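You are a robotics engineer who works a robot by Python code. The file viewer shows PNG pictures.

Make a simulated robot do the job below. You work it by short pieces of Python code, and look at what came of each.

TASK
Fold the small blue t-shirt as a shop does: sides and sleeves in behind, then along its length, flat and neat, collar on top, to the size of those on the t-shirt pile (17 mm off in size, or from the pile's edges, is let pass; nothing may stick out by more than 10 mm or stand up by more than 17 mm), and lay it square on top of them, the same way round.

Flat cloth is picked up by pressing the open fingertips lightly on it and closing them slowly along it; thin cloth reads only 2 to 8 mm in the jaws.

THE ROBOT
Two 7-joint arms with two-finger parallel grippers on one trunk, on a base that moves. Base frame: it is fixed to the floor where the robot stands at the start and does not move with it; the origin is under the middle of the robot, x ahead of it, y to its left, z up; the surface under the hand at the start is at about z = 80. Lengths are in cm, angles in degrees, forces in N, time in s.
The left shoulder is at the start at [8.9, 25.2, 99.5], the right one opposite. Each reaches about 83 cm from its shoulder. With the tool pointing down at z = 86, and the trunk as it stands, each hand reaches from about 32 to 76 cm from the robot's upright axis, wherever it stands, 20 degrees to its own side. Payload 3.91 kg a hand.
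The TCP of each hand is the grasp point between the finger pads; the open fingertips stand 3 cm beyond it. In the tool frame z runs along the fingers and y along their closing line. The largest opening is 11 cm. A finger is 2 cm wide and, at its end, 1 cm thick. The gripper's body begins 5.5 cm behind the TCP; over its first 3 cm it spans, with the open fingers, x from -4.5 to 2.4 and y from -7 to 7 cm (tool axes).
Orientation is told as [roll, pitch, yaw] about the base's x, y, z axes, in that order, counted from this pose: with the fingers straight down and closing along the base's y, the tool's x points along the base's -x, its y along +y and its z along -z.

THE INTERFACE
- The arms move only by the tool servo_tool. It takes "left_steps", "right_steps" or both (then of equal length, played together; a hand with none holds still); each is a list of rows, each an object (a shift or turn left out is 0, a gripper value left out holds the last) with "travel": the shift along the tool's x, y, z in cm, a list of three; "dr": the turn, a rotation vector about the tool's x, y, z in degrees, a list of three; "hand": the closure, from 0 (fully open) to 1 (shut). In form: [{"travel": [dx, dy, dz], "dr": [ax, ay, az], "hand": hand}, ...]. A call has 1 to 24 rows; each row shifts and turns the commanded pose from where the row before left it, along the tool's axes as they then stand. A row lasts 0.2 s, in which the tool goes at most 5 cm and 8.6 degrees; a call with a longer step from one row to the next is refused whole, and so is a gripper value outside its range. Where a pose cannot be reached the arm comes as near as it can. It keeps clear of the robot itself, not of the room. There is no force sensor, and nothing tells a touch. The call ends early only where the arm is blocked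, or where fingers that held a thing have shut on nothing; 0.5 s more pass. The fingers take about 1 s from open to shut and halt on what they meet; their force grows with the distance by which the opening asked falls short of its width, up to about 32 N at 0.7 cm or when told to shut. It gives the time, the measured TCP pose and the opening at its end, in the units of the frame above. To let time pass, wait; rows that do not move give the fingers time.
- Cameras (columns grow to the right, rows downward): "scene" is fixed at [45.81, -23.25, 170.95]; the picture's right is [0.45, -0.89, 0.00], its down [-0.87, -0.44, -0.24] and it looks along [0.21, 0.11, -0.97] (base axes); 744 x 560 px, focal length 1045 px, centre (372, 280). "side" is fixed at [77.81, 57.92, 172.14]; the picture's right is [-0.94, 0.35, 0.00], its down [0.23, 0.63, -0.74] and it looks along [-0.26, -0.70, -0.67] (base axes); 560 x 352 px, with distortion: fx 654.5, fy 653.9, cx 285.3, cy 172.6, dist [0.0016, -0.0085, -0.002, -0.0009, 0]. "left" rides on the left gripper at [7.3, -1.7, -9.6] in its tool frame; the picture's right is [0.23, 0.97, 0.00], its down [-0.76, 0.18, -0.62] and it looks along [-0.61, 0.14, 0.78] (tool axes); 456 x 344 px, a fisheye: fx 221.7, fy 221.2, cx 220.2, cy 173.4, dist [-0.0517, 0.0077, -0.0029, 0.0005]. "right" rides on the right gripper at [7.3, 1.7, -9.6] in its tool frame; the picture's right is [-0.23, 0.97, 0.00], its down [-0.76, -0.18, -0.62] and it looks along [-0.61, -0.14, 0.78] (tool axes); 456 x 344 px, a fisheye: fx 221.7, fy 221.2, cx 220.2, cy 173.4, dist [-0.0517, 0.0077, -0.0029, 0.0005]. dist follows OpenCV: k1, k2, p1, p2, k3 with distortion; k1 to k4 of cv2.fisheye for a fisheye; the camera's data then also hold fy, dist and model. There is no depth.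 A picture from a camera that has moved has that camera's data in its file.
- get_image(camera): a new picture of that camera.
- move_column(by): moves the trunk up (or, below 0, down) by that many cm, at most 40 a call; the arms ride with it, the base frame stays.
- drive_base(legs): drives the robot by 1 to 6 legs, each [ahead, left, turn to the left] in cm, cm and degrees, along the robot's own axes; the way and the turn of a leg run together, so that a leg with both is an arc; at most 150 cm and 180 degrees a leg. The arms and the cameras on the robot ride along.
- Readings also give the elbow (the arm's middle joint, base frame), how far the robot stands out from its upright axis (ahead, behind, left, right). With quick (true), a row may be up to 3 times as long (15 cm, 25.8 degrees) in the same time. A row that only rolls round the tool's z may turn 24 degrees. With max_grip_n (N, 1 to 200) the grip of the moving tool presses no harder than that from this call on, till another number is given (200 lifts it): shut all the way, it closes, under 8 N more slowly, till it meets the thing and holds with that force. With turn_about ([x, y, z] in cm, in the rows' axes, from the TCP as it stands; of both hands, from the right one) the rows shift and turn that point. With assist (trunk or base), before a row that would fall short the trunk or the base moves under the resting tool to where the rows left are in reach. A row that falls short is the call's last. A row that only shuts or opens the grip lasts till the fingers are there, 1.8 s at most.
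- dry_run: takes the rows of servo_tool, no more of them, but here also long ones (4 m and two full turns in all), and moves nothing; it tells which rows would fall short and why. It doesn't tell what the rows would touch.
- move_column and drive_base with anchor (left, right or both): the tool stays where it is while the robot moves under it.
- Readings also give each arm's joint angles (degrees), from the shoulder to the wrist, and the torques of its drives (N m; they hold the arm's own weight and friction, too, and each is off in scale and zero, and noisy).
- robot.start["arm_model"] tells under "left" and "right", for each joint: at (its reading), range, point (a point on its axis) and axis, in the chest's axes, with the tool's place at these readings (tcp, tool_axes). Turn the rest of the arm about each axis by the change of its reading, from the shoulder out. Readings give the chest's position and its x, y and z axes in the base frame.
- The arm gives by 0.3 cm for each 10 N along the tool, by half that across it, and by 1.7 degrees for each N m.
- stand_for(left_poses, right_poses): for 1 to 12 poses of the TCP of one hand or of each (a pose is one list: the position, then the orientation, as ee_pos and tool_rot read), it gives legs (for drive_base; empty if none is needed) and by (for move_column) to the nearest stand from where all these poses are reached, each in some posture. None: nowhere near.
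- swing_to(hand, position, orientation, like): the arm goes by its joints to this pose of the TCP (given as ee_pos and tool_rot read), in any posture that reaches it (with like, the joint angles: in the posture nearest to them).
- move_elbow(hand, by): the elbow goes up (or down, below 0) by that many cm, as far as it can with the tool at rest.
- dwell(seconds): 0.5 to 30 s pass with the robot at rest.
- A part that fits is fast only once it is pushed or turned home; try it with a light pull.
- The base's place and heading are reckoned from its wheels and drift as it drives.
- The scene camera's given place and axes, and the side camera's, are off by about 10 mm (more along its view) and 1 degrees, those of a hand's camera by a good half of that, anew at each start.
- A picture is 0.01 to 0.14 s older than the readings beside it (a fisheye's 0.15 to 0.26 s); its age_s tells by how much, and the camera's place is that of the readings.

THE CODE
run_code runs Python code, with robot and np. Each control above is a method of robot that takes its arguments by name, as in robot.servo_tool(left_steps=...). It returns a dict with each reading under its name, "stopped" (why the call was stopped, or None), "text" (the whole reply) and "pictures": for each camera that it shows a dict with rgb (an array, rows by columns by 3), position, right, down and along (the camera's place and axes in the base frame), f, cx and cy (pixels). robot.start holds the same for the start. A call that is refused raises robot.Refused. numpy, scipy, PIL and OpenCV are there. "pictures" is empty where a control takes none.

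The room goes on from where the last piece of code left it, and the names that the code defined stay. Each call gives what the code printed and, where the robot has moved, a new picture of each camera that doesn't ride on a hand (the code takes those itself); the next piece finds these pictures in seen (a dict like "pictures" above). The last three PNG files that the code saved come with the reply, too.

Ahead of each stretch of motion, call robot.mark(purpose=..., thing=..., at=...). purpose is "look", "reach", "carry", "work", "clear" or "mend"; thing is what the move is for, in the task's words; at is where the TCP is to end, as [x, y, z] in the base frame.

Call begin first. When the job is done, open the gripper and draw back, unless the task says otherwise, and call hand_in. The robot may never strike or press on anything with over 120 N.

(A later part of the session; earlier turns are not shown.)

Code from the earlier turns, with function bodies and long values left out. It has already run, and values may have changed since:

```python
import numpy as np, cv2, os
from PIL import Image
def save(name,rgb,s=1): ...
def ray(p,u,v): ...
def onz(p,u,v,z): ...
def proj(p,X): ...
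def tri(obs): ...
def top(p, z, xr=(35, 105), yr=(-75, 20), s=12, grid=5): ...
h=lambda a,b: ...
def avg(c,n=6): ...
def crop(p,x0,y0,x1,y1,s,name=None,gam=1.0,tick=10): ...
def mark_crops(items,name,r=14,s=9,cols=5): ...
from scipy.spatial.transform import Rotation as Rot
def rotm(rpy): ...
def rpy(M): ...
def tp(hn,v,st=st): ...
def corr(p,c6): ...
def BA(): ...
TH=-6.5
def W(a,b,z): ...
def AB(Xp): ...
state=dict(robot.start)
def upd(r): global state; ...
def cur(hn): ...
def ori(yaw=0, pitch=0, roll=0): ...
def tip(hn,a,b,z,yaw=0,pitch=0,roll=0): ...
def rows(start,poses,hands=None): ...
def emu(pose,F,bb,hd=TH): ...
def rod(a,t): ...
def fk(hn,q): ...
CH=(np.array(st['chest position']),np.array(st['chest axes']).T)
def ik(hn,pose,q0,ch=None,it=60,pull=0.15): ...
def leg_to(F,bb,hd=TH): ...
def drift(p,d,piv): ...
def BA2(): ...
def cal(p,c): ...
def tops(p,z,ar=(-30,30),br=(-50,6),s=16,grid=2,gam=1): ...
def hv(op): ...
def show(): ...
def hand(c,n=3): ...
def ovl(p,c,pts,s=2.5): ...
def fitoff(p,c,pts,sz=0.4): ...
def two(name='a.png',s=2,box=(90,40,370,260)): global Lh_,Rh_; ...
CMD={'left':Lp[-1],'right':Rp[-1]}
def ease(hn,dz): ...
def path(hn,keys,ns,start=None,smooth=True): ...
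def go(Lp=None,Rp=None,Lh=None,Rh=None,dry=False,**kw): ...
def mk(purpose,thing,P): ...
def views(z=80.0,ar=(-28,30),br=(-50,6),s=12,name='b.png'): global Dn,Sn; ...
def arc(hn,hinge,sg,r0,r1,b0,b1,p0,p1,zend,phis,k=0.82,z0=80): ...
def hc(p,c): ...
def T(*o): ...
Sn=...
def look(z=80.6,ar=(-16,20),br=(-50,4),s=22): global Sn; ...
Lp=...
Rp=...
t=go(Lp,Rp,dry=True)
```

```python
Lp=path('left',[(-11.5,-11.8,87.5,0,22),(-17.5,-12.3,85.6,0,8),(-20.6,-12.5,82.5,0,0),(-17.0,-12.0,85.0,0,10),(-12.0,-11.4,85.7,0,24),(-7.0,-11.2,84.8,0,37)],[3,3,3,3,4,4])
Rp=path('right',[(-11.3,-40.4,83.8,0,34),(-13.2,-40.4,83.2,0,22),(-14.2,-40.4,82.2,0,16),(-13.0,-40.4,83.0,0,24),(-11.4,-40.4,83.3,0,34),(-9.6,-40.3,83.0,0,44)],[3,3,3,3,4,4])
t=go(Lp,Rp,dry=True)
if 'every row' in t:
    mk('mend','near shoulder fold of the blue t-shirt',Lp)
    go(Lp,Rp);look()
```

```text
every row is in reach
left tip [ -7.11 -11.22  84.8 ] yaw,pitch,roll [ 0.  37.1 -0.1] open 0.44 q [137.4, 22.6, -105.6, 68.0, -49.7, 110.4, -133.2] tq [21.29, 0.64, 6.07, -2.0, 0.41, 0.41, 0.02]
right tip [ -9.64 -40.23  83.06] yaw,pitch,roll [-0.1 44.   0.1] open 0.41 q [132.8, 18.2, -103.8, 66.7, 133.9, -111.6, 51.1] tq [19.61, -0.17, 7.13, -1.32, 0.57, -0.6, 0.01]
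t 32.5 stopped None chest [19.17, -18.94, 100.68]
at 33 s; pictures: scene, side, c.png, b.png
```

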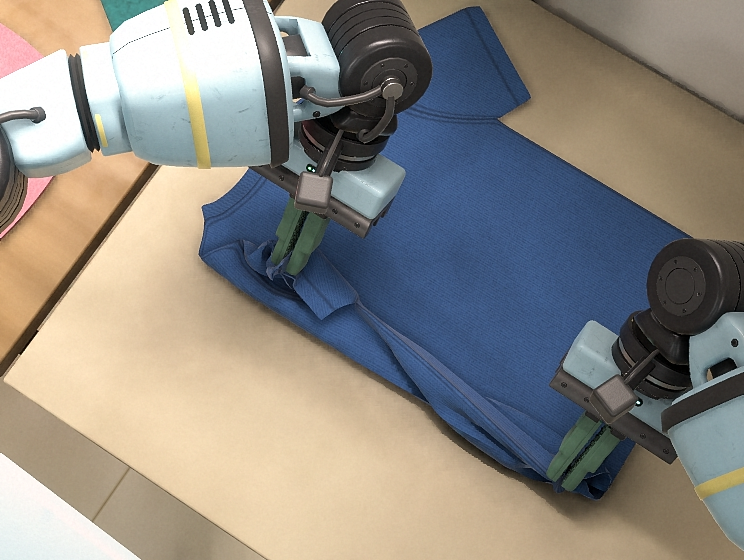

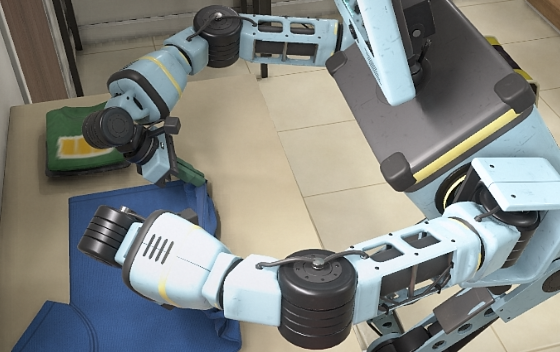

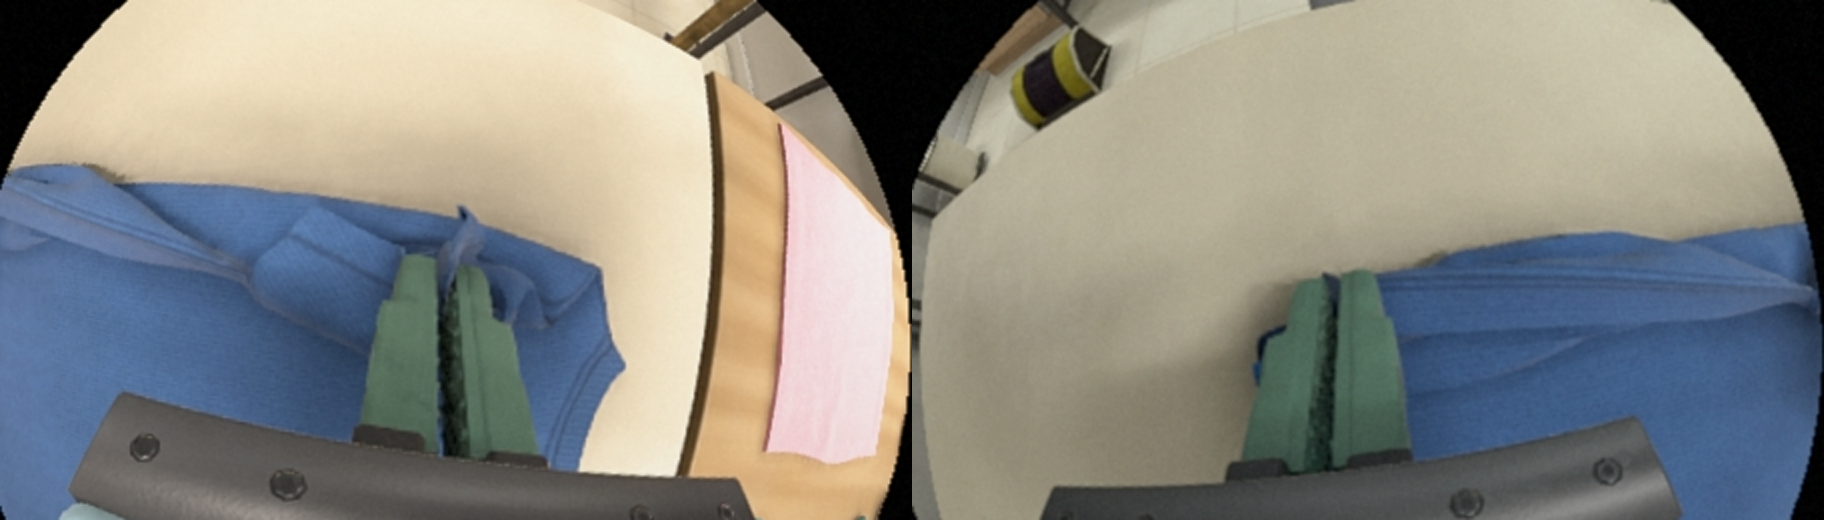

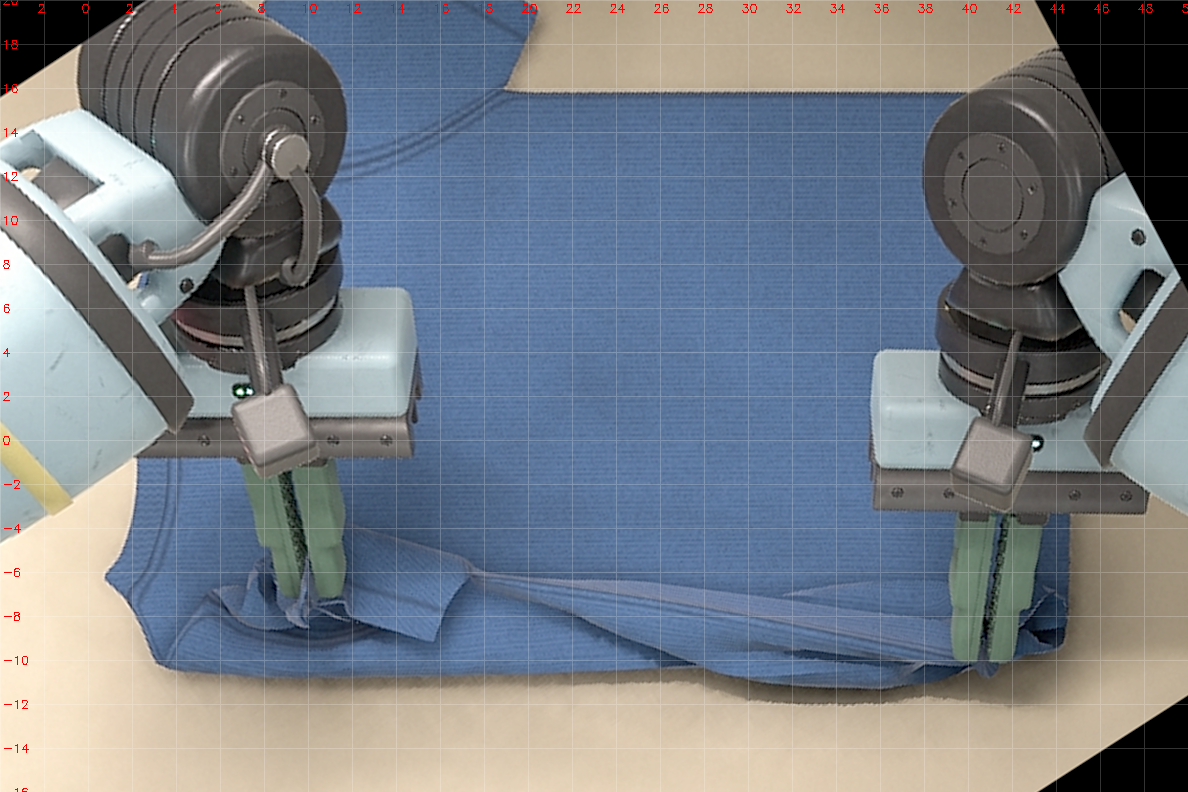

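```python
Lp=path('left',[(-3.6,-11.6,84.2,0,35)],[6]);Rp=path('right',[(-7.9,-41.0,83.0,0,43)],[6])
t=go(Lp,Rp,dry=True)
if 'every row' in t:
    mk('work','near fold of the blue t-shirt',Lp)
    go(Lp,Rp);look()
```

```text
every row is in reach
left tip [ -3.73 -11.58  84.23] yaw,pitch,roll [ 0.4 35.2  0.4] open 0.44 q [135.7, 17.1, -105.5, 56.3, -53.1, 112.6, -138.9] tq [22.55, 1.3, 5.44, -2.39, 0.33, 0.37, 0.03]
right tip [ -7.89 -40.87  83.09] yaw,pitch,roll [-0.3 43.2  0. ] open 0.41 q [132.5, 16.8, -103.7, 61.4, 132.0, -113.6, 48.0] tq [20.18, 0.72, 6.37, -1.18, 0.4, -0.63, 0.07]
t 34.9 stopped None chest [19.17, -18.93, 100.68]
at 35 s; pictures: scene, side, c.png, b.png
```

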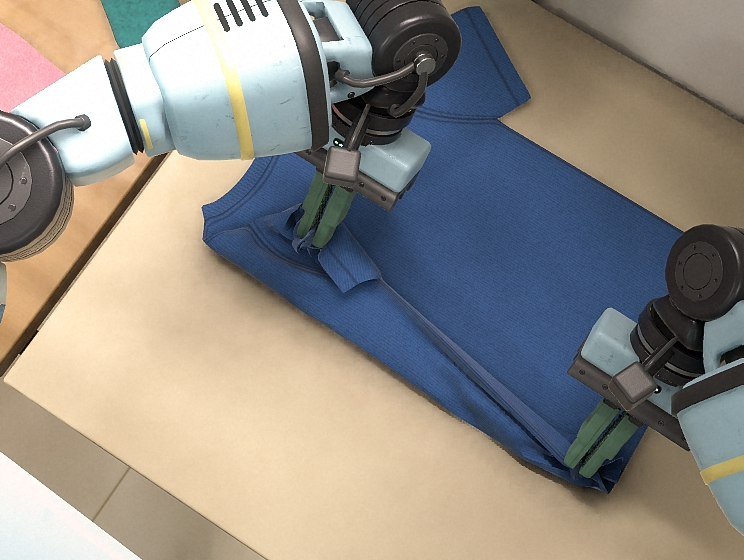

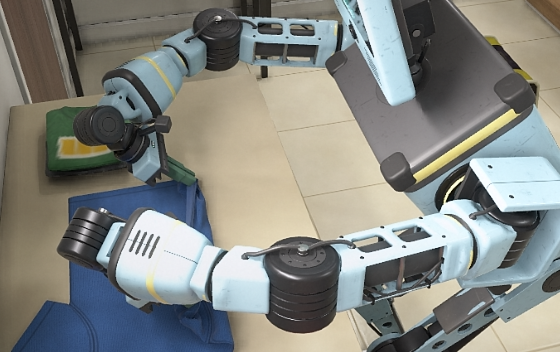

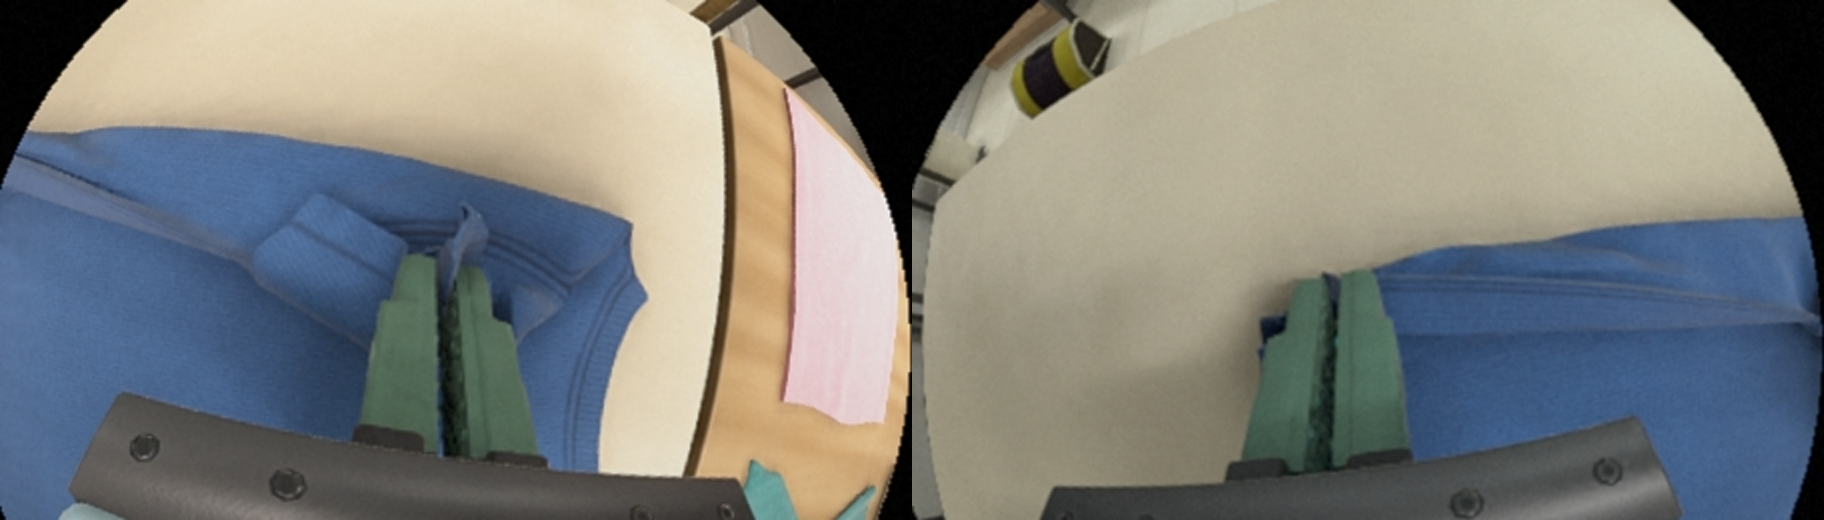

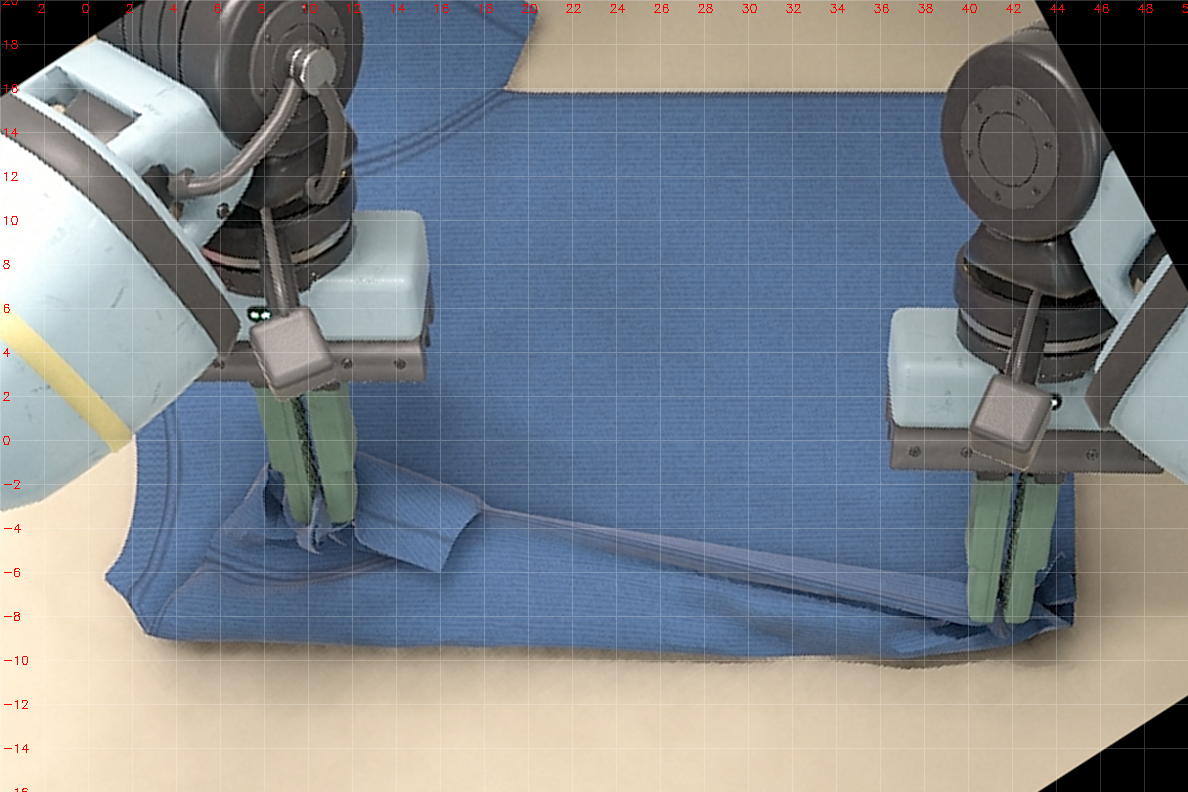

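```python
Lp=path('left',[(-3.2,-11.8,84.2,0,35),(0.5,-12.6,84.0,0,26)],[2,4]);Rp=path('right',[(-7.6,-41.1,83.0,0,43),(-4.0,-41.5,82.7,0,33)],[2,4])
hs=[hv(o) for o in (1.5,3,4,4.5,4.5,4.5)]
t=go(Lp,Rp,dry=True)
if 'every row' in t:
    mk('clear','near side of the blue t-shirt',Lp)
    go(Lp,Rp,hs,hs);look()
```

```text
every row is in reach
left tip [  0.43 -12.46  84.03] yaw,pitch,roll [ 0.3 25.9  0.2] open 4.51 q [137.0, 13.3, -107.0, 49.8, -57.5, 107.5, -143.5] tq [22.38, 1.19, 5.11, -3.21, 0.38, 0.38, -0.06]
right tip [ -3.97 -41.43  82.8 ] yaw,pitch,roll [-0.1 33.  -0.2] open 4.51 q [134.9, 15.6, -105.4, 58.0, 126.1, -108.8, 42.9] tq [20.06, 0.7, 6.27, -1.28, 0.42, -0.37, 0.1]
t 36.7 stopped None chest [19.15, -18.92, 100.74]
at 37 s; pictures: scene, side, c.png, b.png
```

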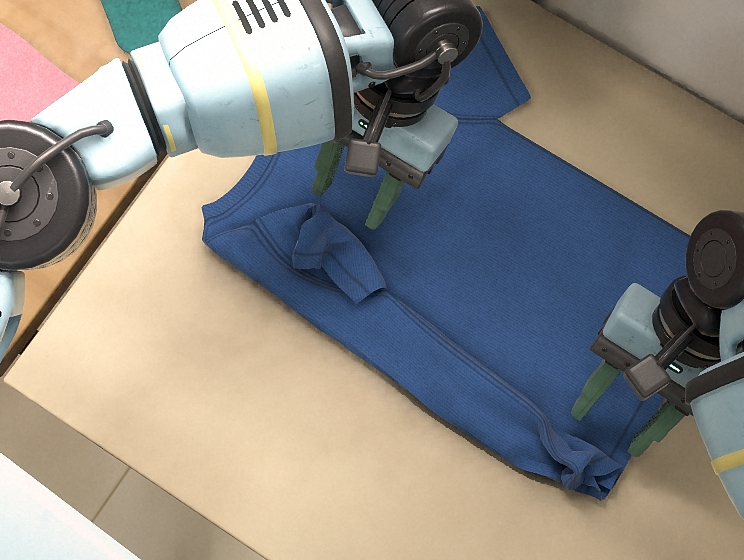

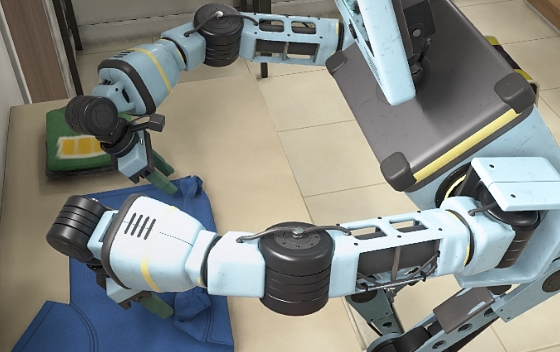

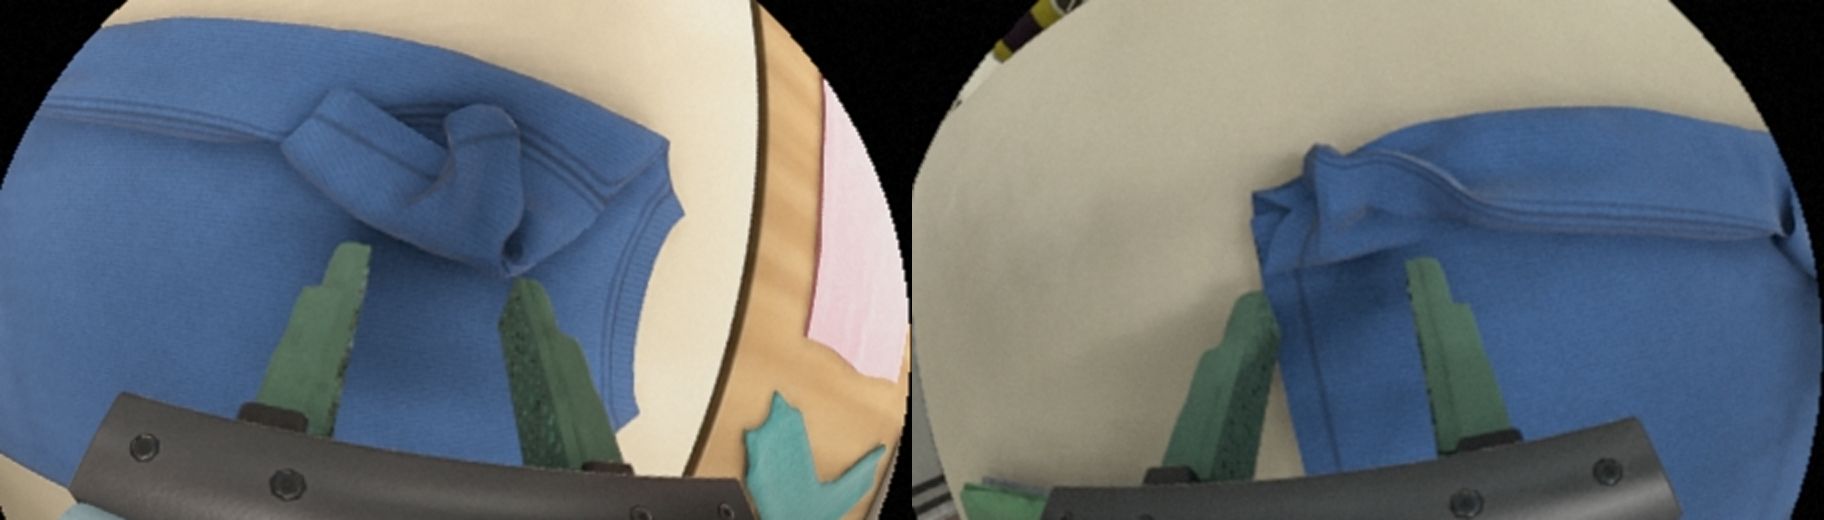

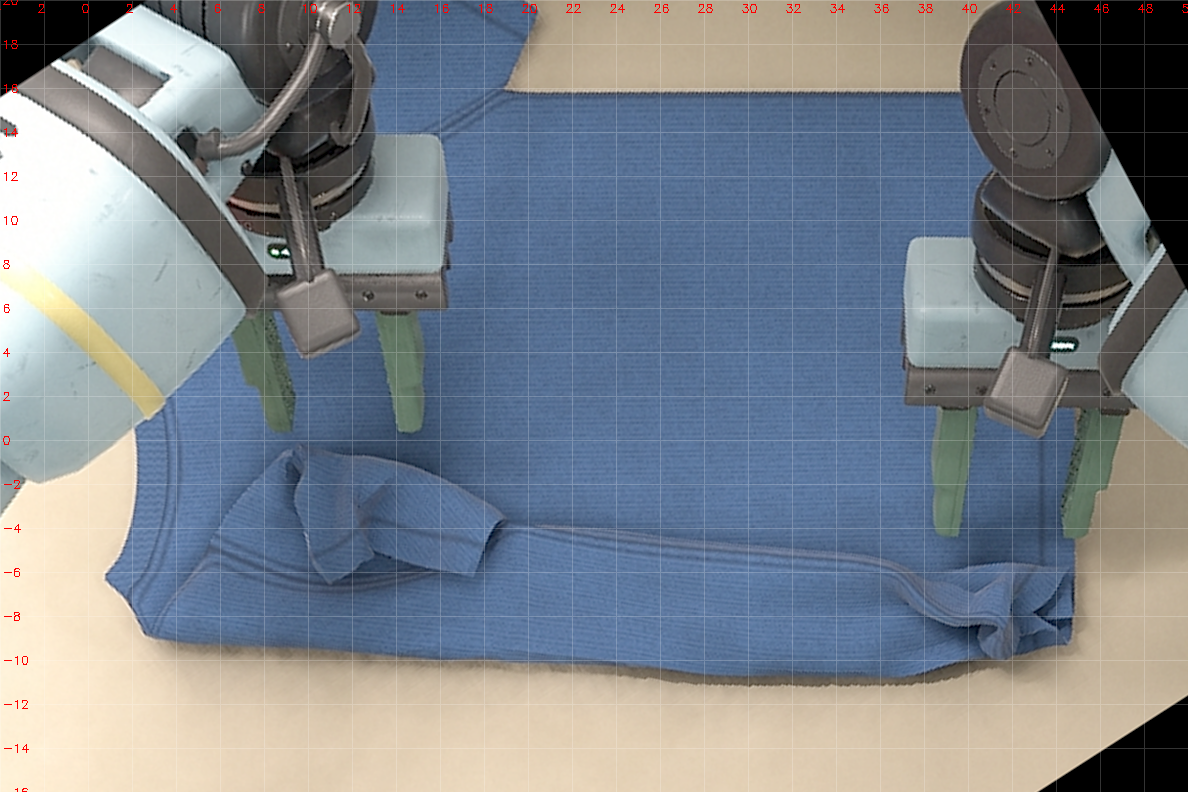

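```python
Lq,Rq=hc(Lh_,'left'),hc(Rh_,'right');Dn=cal(avg('side',3),'side')
Image.fromarray(np.hstack([crop(Sn,270,180,410,320,5,None,0.6,10),crop(Lq,125,25,295,165,5,None,0.6,10)[:,:750]])).save('a.png')
Image.fromarray(np.hstack([crop(Sn,510,380,650,520,5,None,0.6,10),crop(Rq,155,45,305,185,5,None,0.6,10)])).save('b.png')
crop(Dn,150,150,260,352,5,'c.png',0.6)
```

```text
at 37 s; pictures: a.png, b.png, c.png
```

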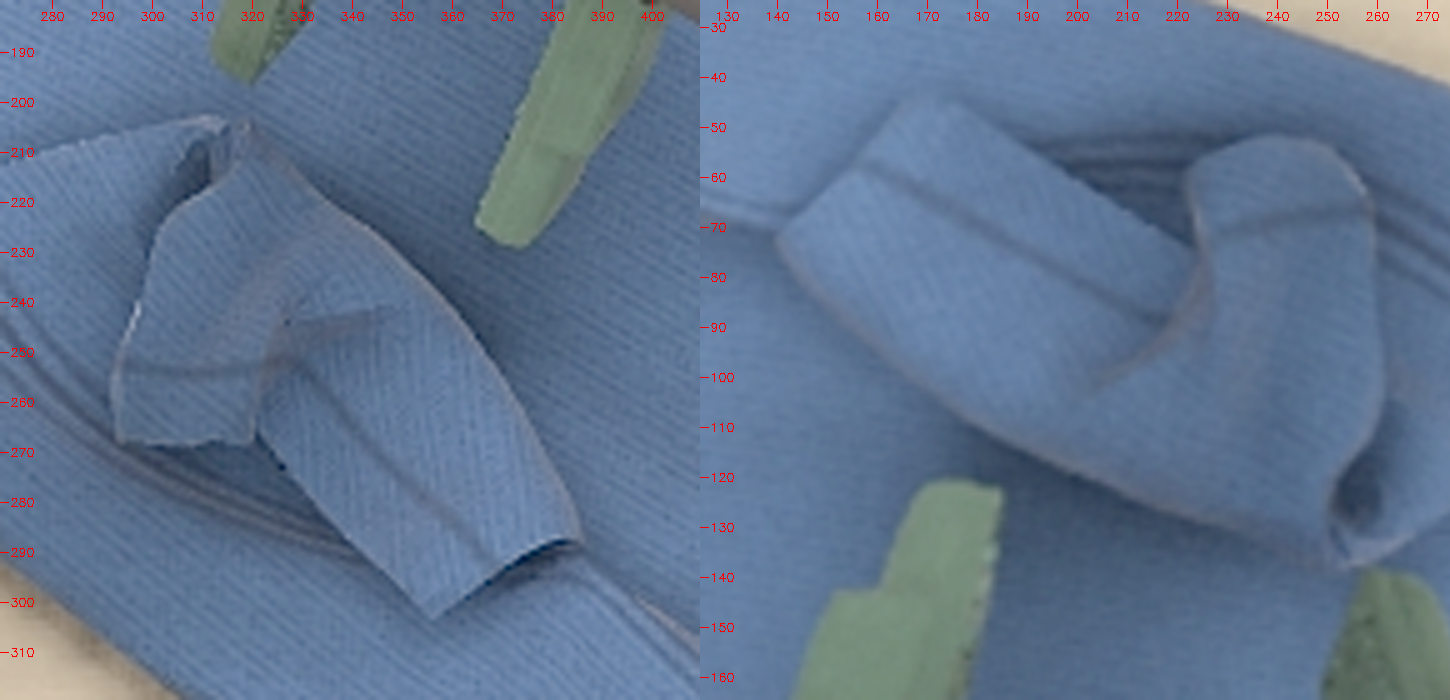

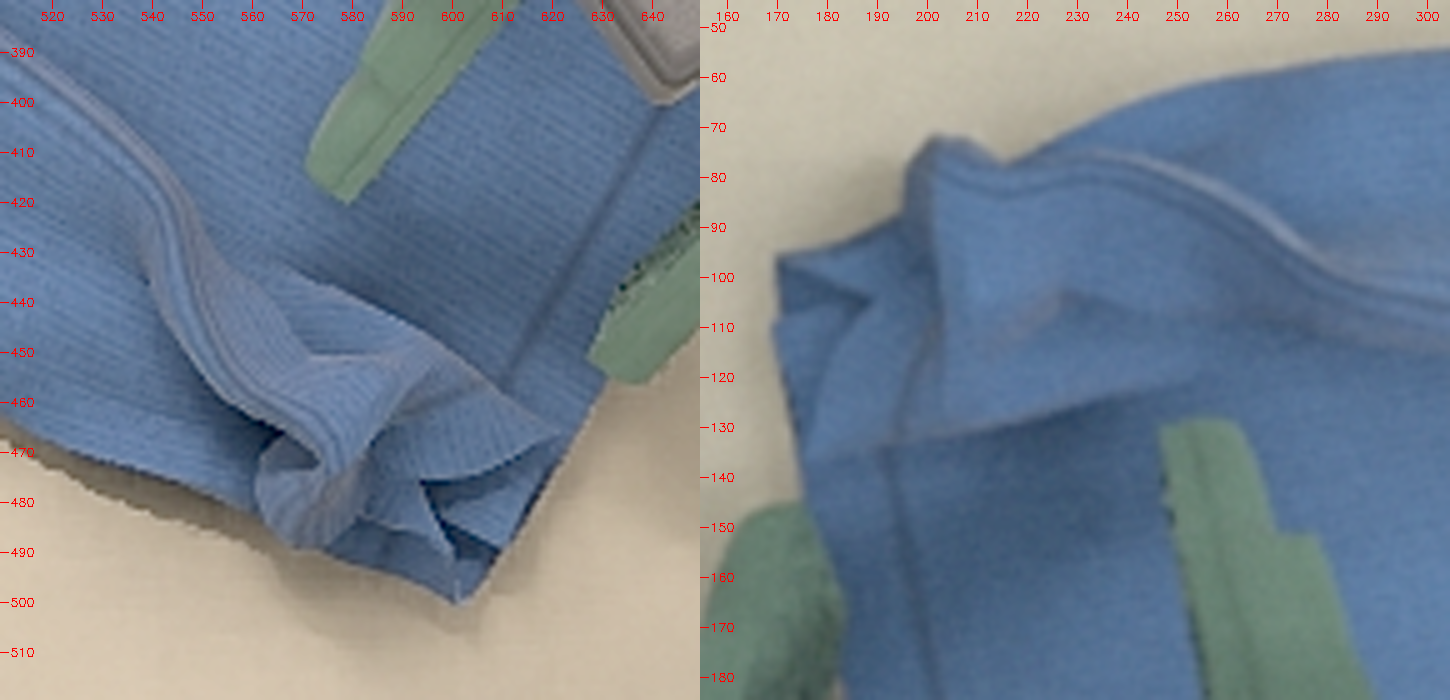

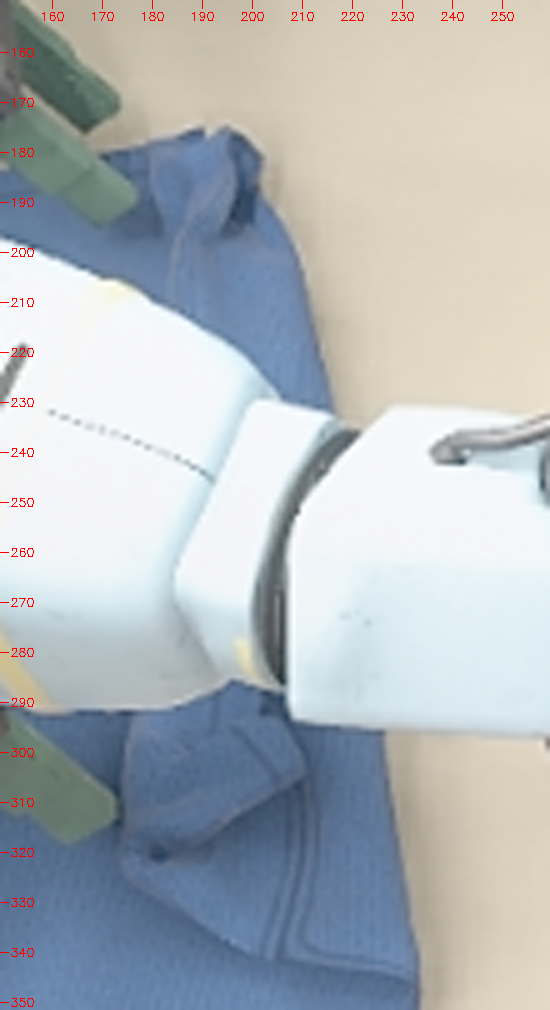

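```python
print('cuff tip',T((Sn,293,267),(Lq,250,53),(Dn,210.5,304)))
print('cuff ridge',T((Sn,320,268),(Lq,222,59)))
print('cuff low',T((Sn,356,303),(Lq,170,42)))
print('pit',T((Sn,386,289),(Lq,140,71)))
print('bend',T((Sn,314,203),(Lq,253,138),(Dn,174.5,321)))
print('shoulder',T((Sn,252,226),(Lq,306,98),(Dn,207,340)))
print('shoulderfold',T((Sn,203,243),(Lq,334,71),(Dn,233,344)))
print('hem top',T((Sn,570,489),(Rq,202,72),(Dn,196,176)))
print('hem fold',T((Sn,602,500),(Rq,170,96)))
print('hem bend',T((Sn,622,466),(Rq,175,137)))
print('edge',T((Sn,545,420),(Rq,277,101),(Dn,186,199)))
```

```text
cuff tip (array([ -6.79, -11.23,  82.17]), [0.03, 0.13, 0.11])
cuff ridge (array([ -5.64, -13.31,  82.63]), [0.02, 0.02])
cuff low (array([ -6.46, -17.55,  81.91]), [0.08, 0.08])
pit (array([ -3.84, -19.18,  81.79]), [0.06, 0.06])
bend (array([-0.52, -9.48, 81.8 ]), [0.19, 0.17, 0.06])
shoulder (array([-5.14, -5.46, 80.72]), [0.27, 0.24, 0.08])
shoulderfold (array([-8.89, -3.1 , 81.37]), [0.27, 0.28, 0.16])
hem top (array([ -9.6 , -41.43,  83.  ]), [0.65, 0.18, 0.67])
hem fold (array([ -9.2 , -44.55,  80.61]), [0.01, 0.01])
hem bend (array([ -5.74, -44.63,  80.68]), [0.05, 0.05])
edge (array([ -6.37, -36.67,  82.29]), [0.16, 0.27, 0.21])
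at 37 s; pictures: none, as the robot has not moved
```

```python
def chest_at(F,bb,hd=TH):
    Rz=Rot.from_euler('z',hd,degrees=True).as_matrix();return W(-72.68+F,bb,0)+Rz@CH[0],Rz@CH[1]
def follow(hn,poses,q0,ch):
    q=np.array(q0,float);out=[]
    for P in poses:
        q,e,m,el=ik(hn,P,q,ch,it=25);out.append((q.copy(),e,m))
    return out
for hn,bb in(('left',-13),('right',-42)):
    for sg in(-1,1):
        P=[tip(hn,-8,bb,86,sg*y) for y in(0,30,60)]+[tip(hn,-8,bb,80,sg*90-18),tip(hn,-2,bb,80,sg*90-18)]
        o=follow(hn,P,state[hn+'_joint angles'],chest_at(14,-27))
        a0=21 if hn=='left' else 14
        P2=[tip(hn,a0-8,bb,85,sg*90),tip(hn,a0,bb,80,sg*90),tip(hn,8,bb,86,sg*90,0,-sg*20),tip(hn,-2 if hn=='left' else 4,bb,82,sg*90,0,-sg*40)]
        o2=follow(hn,P2,o[-1][0],chest_at(24,-27))
        print(hn,sg)
        for q,e,m in o[-2:]+o2: print('   ',q.round(),round(e,1),round(m))
```

```text
left -1
    [ 127.   36.  -87.  107.  -88.   93. -172.] 15.7 0
    [ 127.   31.  -87.   92.  -89.   94. -172.] 19.1 0
    [ 130.   25.  -83.   76.  -88.   99. -172.] 16.0 0
    [ 128.   12.  -88.   46.  -91.   93. -172.] 22.4 0
    [ 146.   36. -102.  109.  -94.   79. -172.] 8.5 0
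    [ 148.   38. -113.  144. -126.   83. -158.] 0.0 0
left 1
    [ 138.   35. -101.  107.  -82.   84.  -38.] 0.0 31
    [ 136.   31. -100.   92.  -81.   85.  -47.] 0.0 30
    [140.  24. -99.  76. -77.  90. -39.] 0.0 25
    [ 132.   11. -100.   45.  -79.   88.  -57.] 0.0 27
    [143.  36. -98. 109. -96.  81. -17.] 0.0 27
    [ 139.   40. -105.  144. -128.   89.   17.] 0.0 0
right -1
    [ 148.   33. -114.  107.  105.  -74.  172.] 1.3 0
    [ 145.   28. -114.   92.  107.  -76.  166.] 0.0 6
    [ 146.   31. -105.   96.  107.  -84.  151.] 0.0 21
    [ 137.   23. -105.   74.  103.  -83.  139.] 0.0 32
    [144.  37. -99. 109.  85. -81. 163.] 0.0 9
    [ 105.   39.  -69.  133.   42. -102.  169.] 0.0 3
right 1
    [135.  36. -97. 107.  97. -86.  -2.] 0.0 29
    [134.  31. -98.  92.  97. -86. -12.] 0.0 29
    [139.  32. -95.  96. 101. -91. -27.] 0.0 24
    [133.  24. -98.  74.  98. -87. -41.] 0.0 28
    [141.  37. -96. 109.  83. -83. -17.] 0.0 29
    [ 136.   41. -102.  133.   52.  -84.    6.] 0.0 11
at 37 s; pictures: none, as the robot has not moved
```

```python
def pinpose(a,b,z,psi,tau,op):
    """key for path(): the near finger's tip at (a,b,z), the other finger op+1 away in direction psi, raised by tau"""
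    r=op/2+0.5;c=np.cos(np.radians(tau))
    return (a+r*c*np.cos(np.radians(psi)),b+r*c*np.sin(np.radians(psi)),z+r*np.sin(np.radians(tau)),90+psi,0,-tau)
def maxstep(hn,P):
    rr=rows(CMD[hn],P);return round(max(np.linalg.norm(r['travel']) for r in rr),2),round(max(np.linalg.norm(r['dr']) for r in rr),2)
Lp=path('left',[(-5,-12.5,86.3,38,11,-2),pinpose(-9.4,-12.3,83.3,-20,6,0)],[6,6],smooth=True)
Rp=path('right',[(-8,-41.3,86.3,40,15,-2),pinpose(-12,-41.0,83.3,-15,6,0)],[6,6],smooth=True)
print(maxstep('left',Lp),maxstep('right',Rp))
hs=[hv(o) for o in (4.5,4.5,4,3,2,1,0,0,0,0,0,0)]
t=go(Lp,Rp,dry=True)
if 'every row' in t:
    mk('mend','doubled-back cuff and hem corner of the blue t-shirt',Lp)
    go(Lp,Rp,hs,hs);look()
```

```text
(np.float64(1.43), np.float64(7.39)) (np.float64(1.45), np.float64(7.81))
every row is in reach
left tip [ -9.01 -12.35  83.42] yaw,pitch,roll [69.9 -0.1 -5.8] open 0.0 q [151.5, 38.1, -110.7, 114.1, -78.1, 74.8, -38.3] tq [16.39, -1.36, 6.65, -3.0, 0.09, -0.12, 0.01]
right tip [-11.5  -41.02  83.4 ] yaw,pitch,roll [74.9 -0.2 -6.3] open 0.0 q [141.7, 36.3, -97.8, 117.5, 95.7, -86.1, 5.4] tq [14.49, -1.0, 7.64, -1.77, 0.02, -0.06, 0.07]
t 39.6 stopped None chest [19.13, -18.97, 100.77]
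at 40 s; pictures: scene, side, c.png, b.png
```

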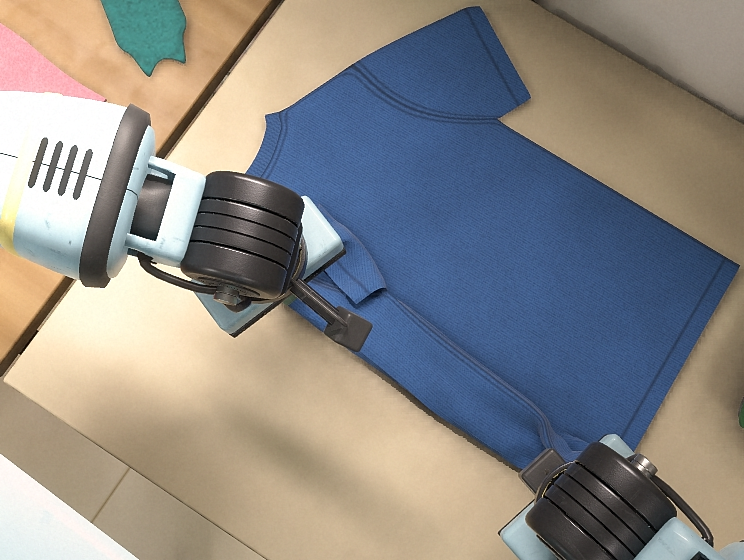

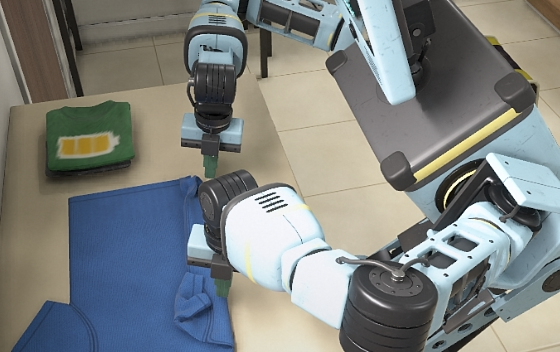

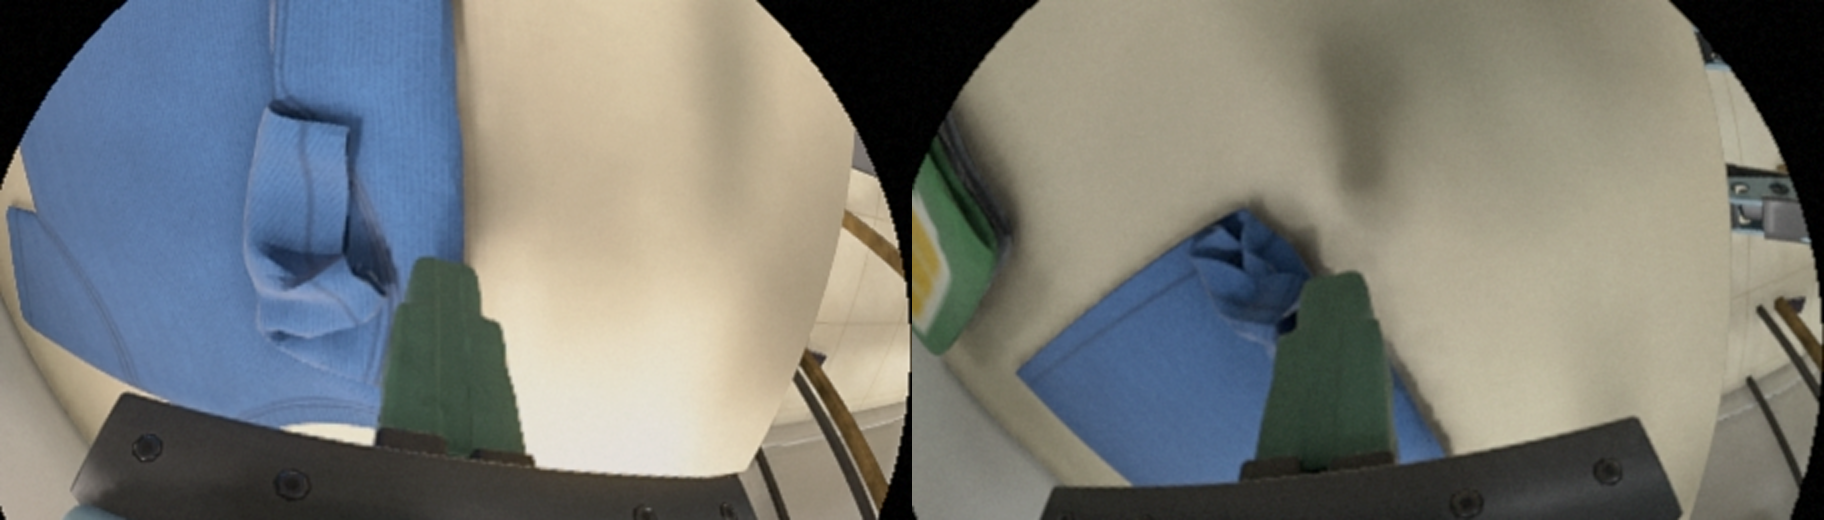

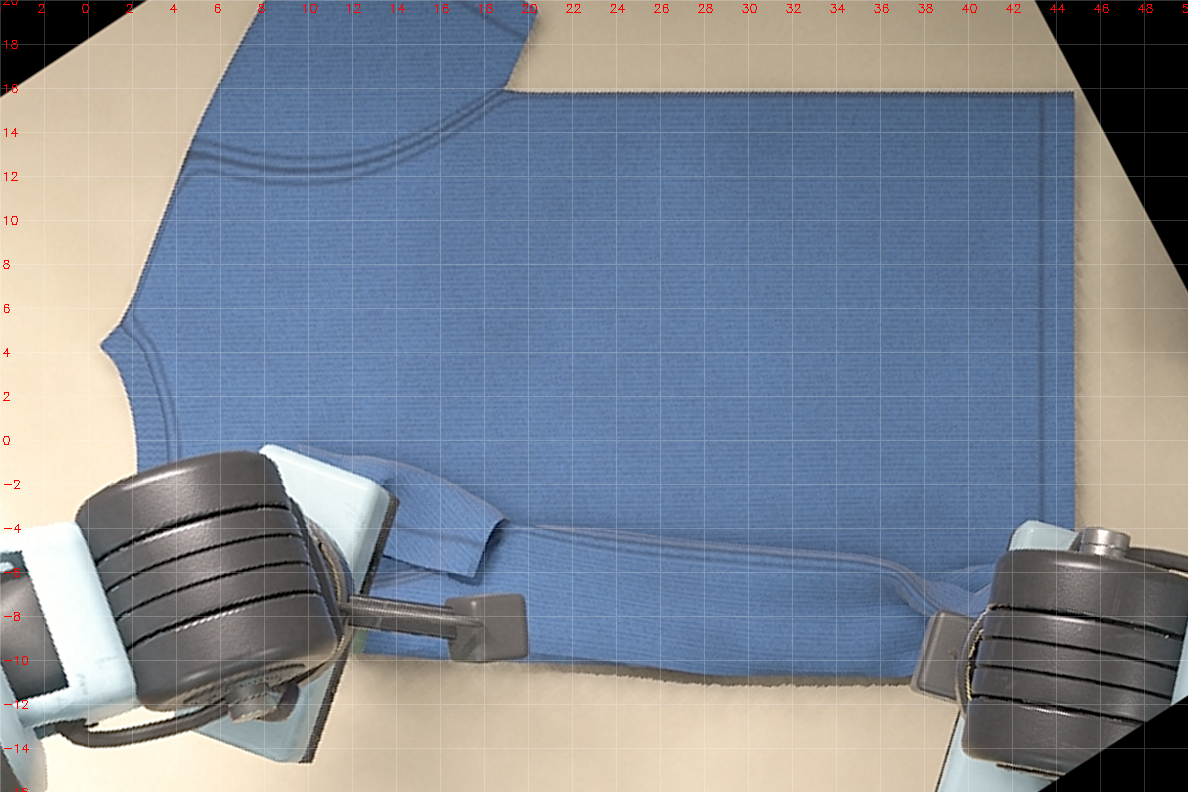

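```python
Lq,Rq=hc(Lh_,'left'),hc(Rh_,'right')
print('hemfar',AB(onz(Rq,52,187,79.86)),'hemfold',AB(onz(Rq,167,103,80.6)),'cufflow',AB(onz(Lq,175,63,81.9)),'cufftip',AB(onz(Lq,194,146,82.2)))
Lp=path('left',[pinpose(-9.2,-12.3,81.3,-20,6,0),pinpose(-8.7,-12.5,80.05,-20,6,0)],[3,4])
Rp=path('right',[pinpose(-11.5,-41.1,81.6,-15,6,0),pinpose(-9.3,-41.4,81.3,-15,6,0),pinpose(-8.8,-41.5,80.05,-15,6,0)],[2,3,2])
mk('mend','doubled-back cuff and hem corner of the blue t-shirt',Lp)
go(Lp,Rp);look()
```

```text
hemfar [ 16.65 -44.18  79.86] hemfold [ -8.91 -44.66  80.6 ] cufflow [ -6.48 -17.56  81.9 ] cufftip [ -6.83 -11.3   82.2 ]
left tip [ -8.33 -12.59  80.17] yaw,pitch,roll [69.8 -0.1 -5.9] open 0.0 q [147.8, 37.1, -112.2, 113.2, -81.9, 72.1, -37.6] tq [15.83, -1.27, 6.74, -2.76, 0.0, -0.08, 0.06]
right tip [ -8.34 -41.52  80.21] yaw,pitch,roll [74.8 -0.1 -6.2] open 0.0 q [138.6, 35.2, -100.8, 111.7, 92.1, -83.0, 0.8] tq [15.7, -0.27, 7.86, -0.8, -0.07, 0.0, 0.08]
t 41.6 stopped None chest [19.13, -18.96, 100.73]
at 42 s; pictures: scene, side, c.png, b.png
```

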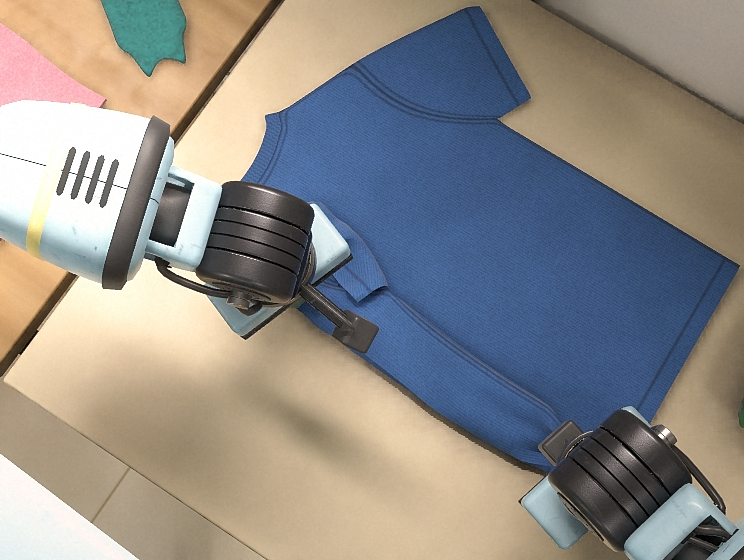

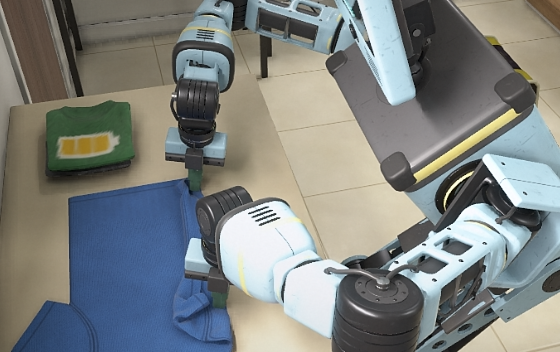

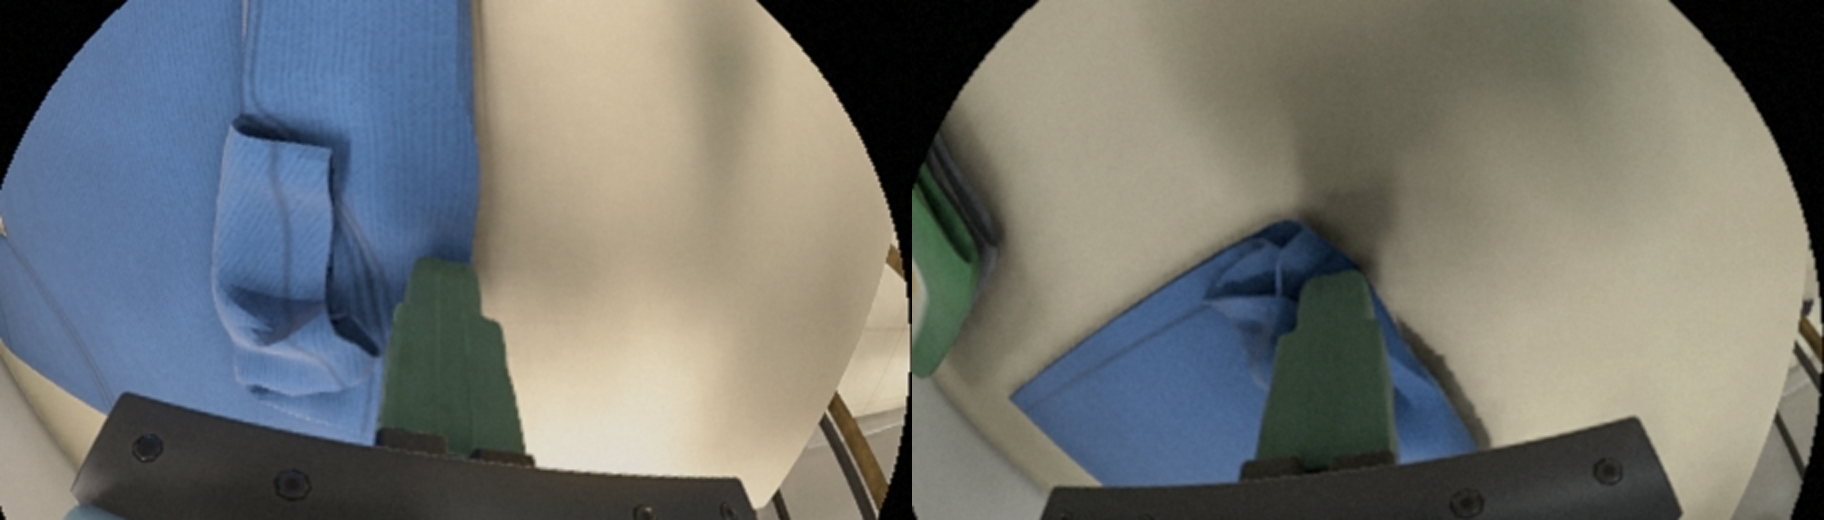

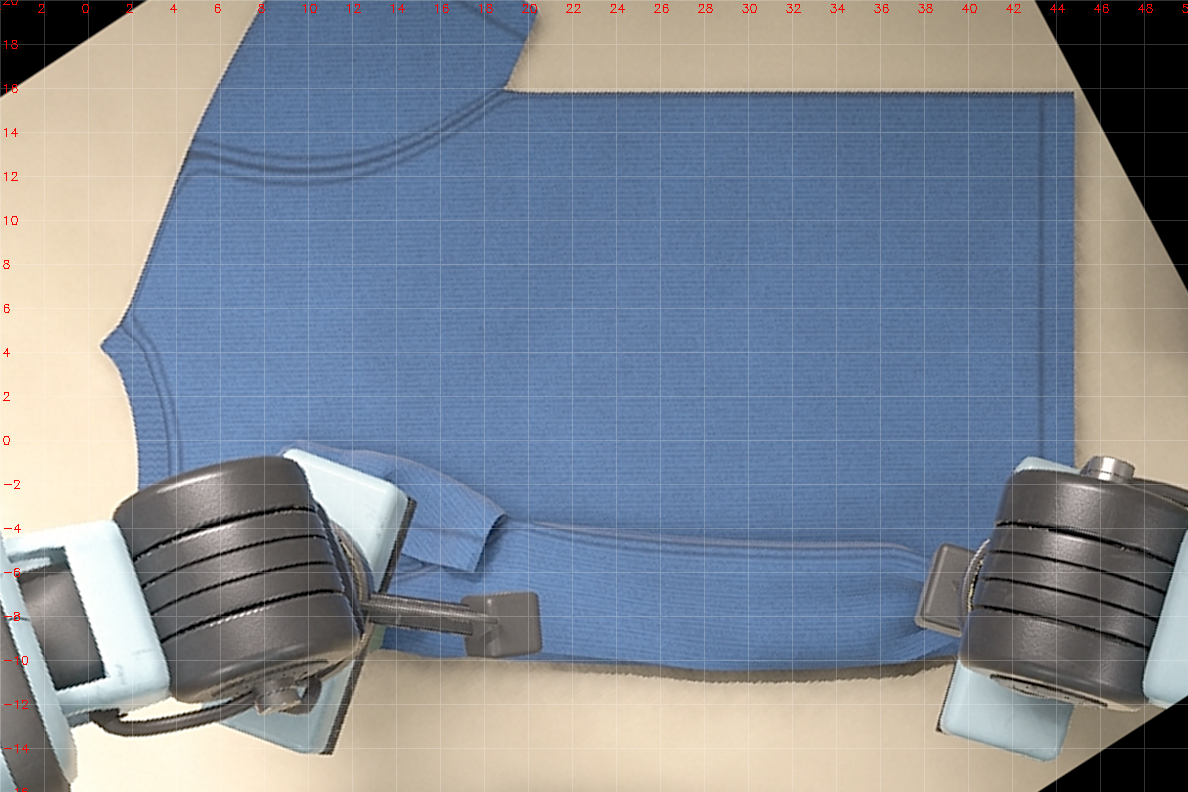

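```python
def spread(hn,a,b,z,psi,ops,gap=0.4):
    P=[];H=[]
    for i,op in enumerate(ops):
        tau=min(6,np.degrees(np.arctan((gap+0.012*op)/(op+1))))
        P.append(tip(hn,*pinpose(a,b,z,psi,tau,op)));H.append(hv(op))
    return P,H
Lp,Lh=spread('left',-8.7,-12.5,79.9,-20,[0]+list(np.linspace(1,11,12))+[11])
Rp,Rh=spread('right',-8.8,-41.5,79.95,-15,[0]+list(np.linspace(0.8,8,12))+[8])
mk('mend','doubled-back cuff and hem corner of the blue t-shirt',Lp)
go(Lp,Rp,Lh,Rh);look()
```

```text
left tip [ -3.23 -14.44  80.27] yaw,pitch,roll [70.2 -0.2 -2. ] open 10.95 q [144.9, 28.8, -111.1, 96.5, -76.0, 75.6, -46.6] tq [17.46, -0.31, 6.74, -2.86, 0.03, -0.3, 0.11]
right tip [ -4.44 -42.6   80.34] yaw,pitch,roll [74.8  0.1 -3.6] open 7.96 q [137.0, 33.9, -99.7, 101.1, 94.8, -84.4, -8.5] tq [16.5, 0.14, 8.11, -1.04, -0.09, 0.01, 0.03]
t 44.6 stopped None chest [19.14, -18.94, 100.68]
at 45 s; pictures: scene, side, c.png, b.png
```

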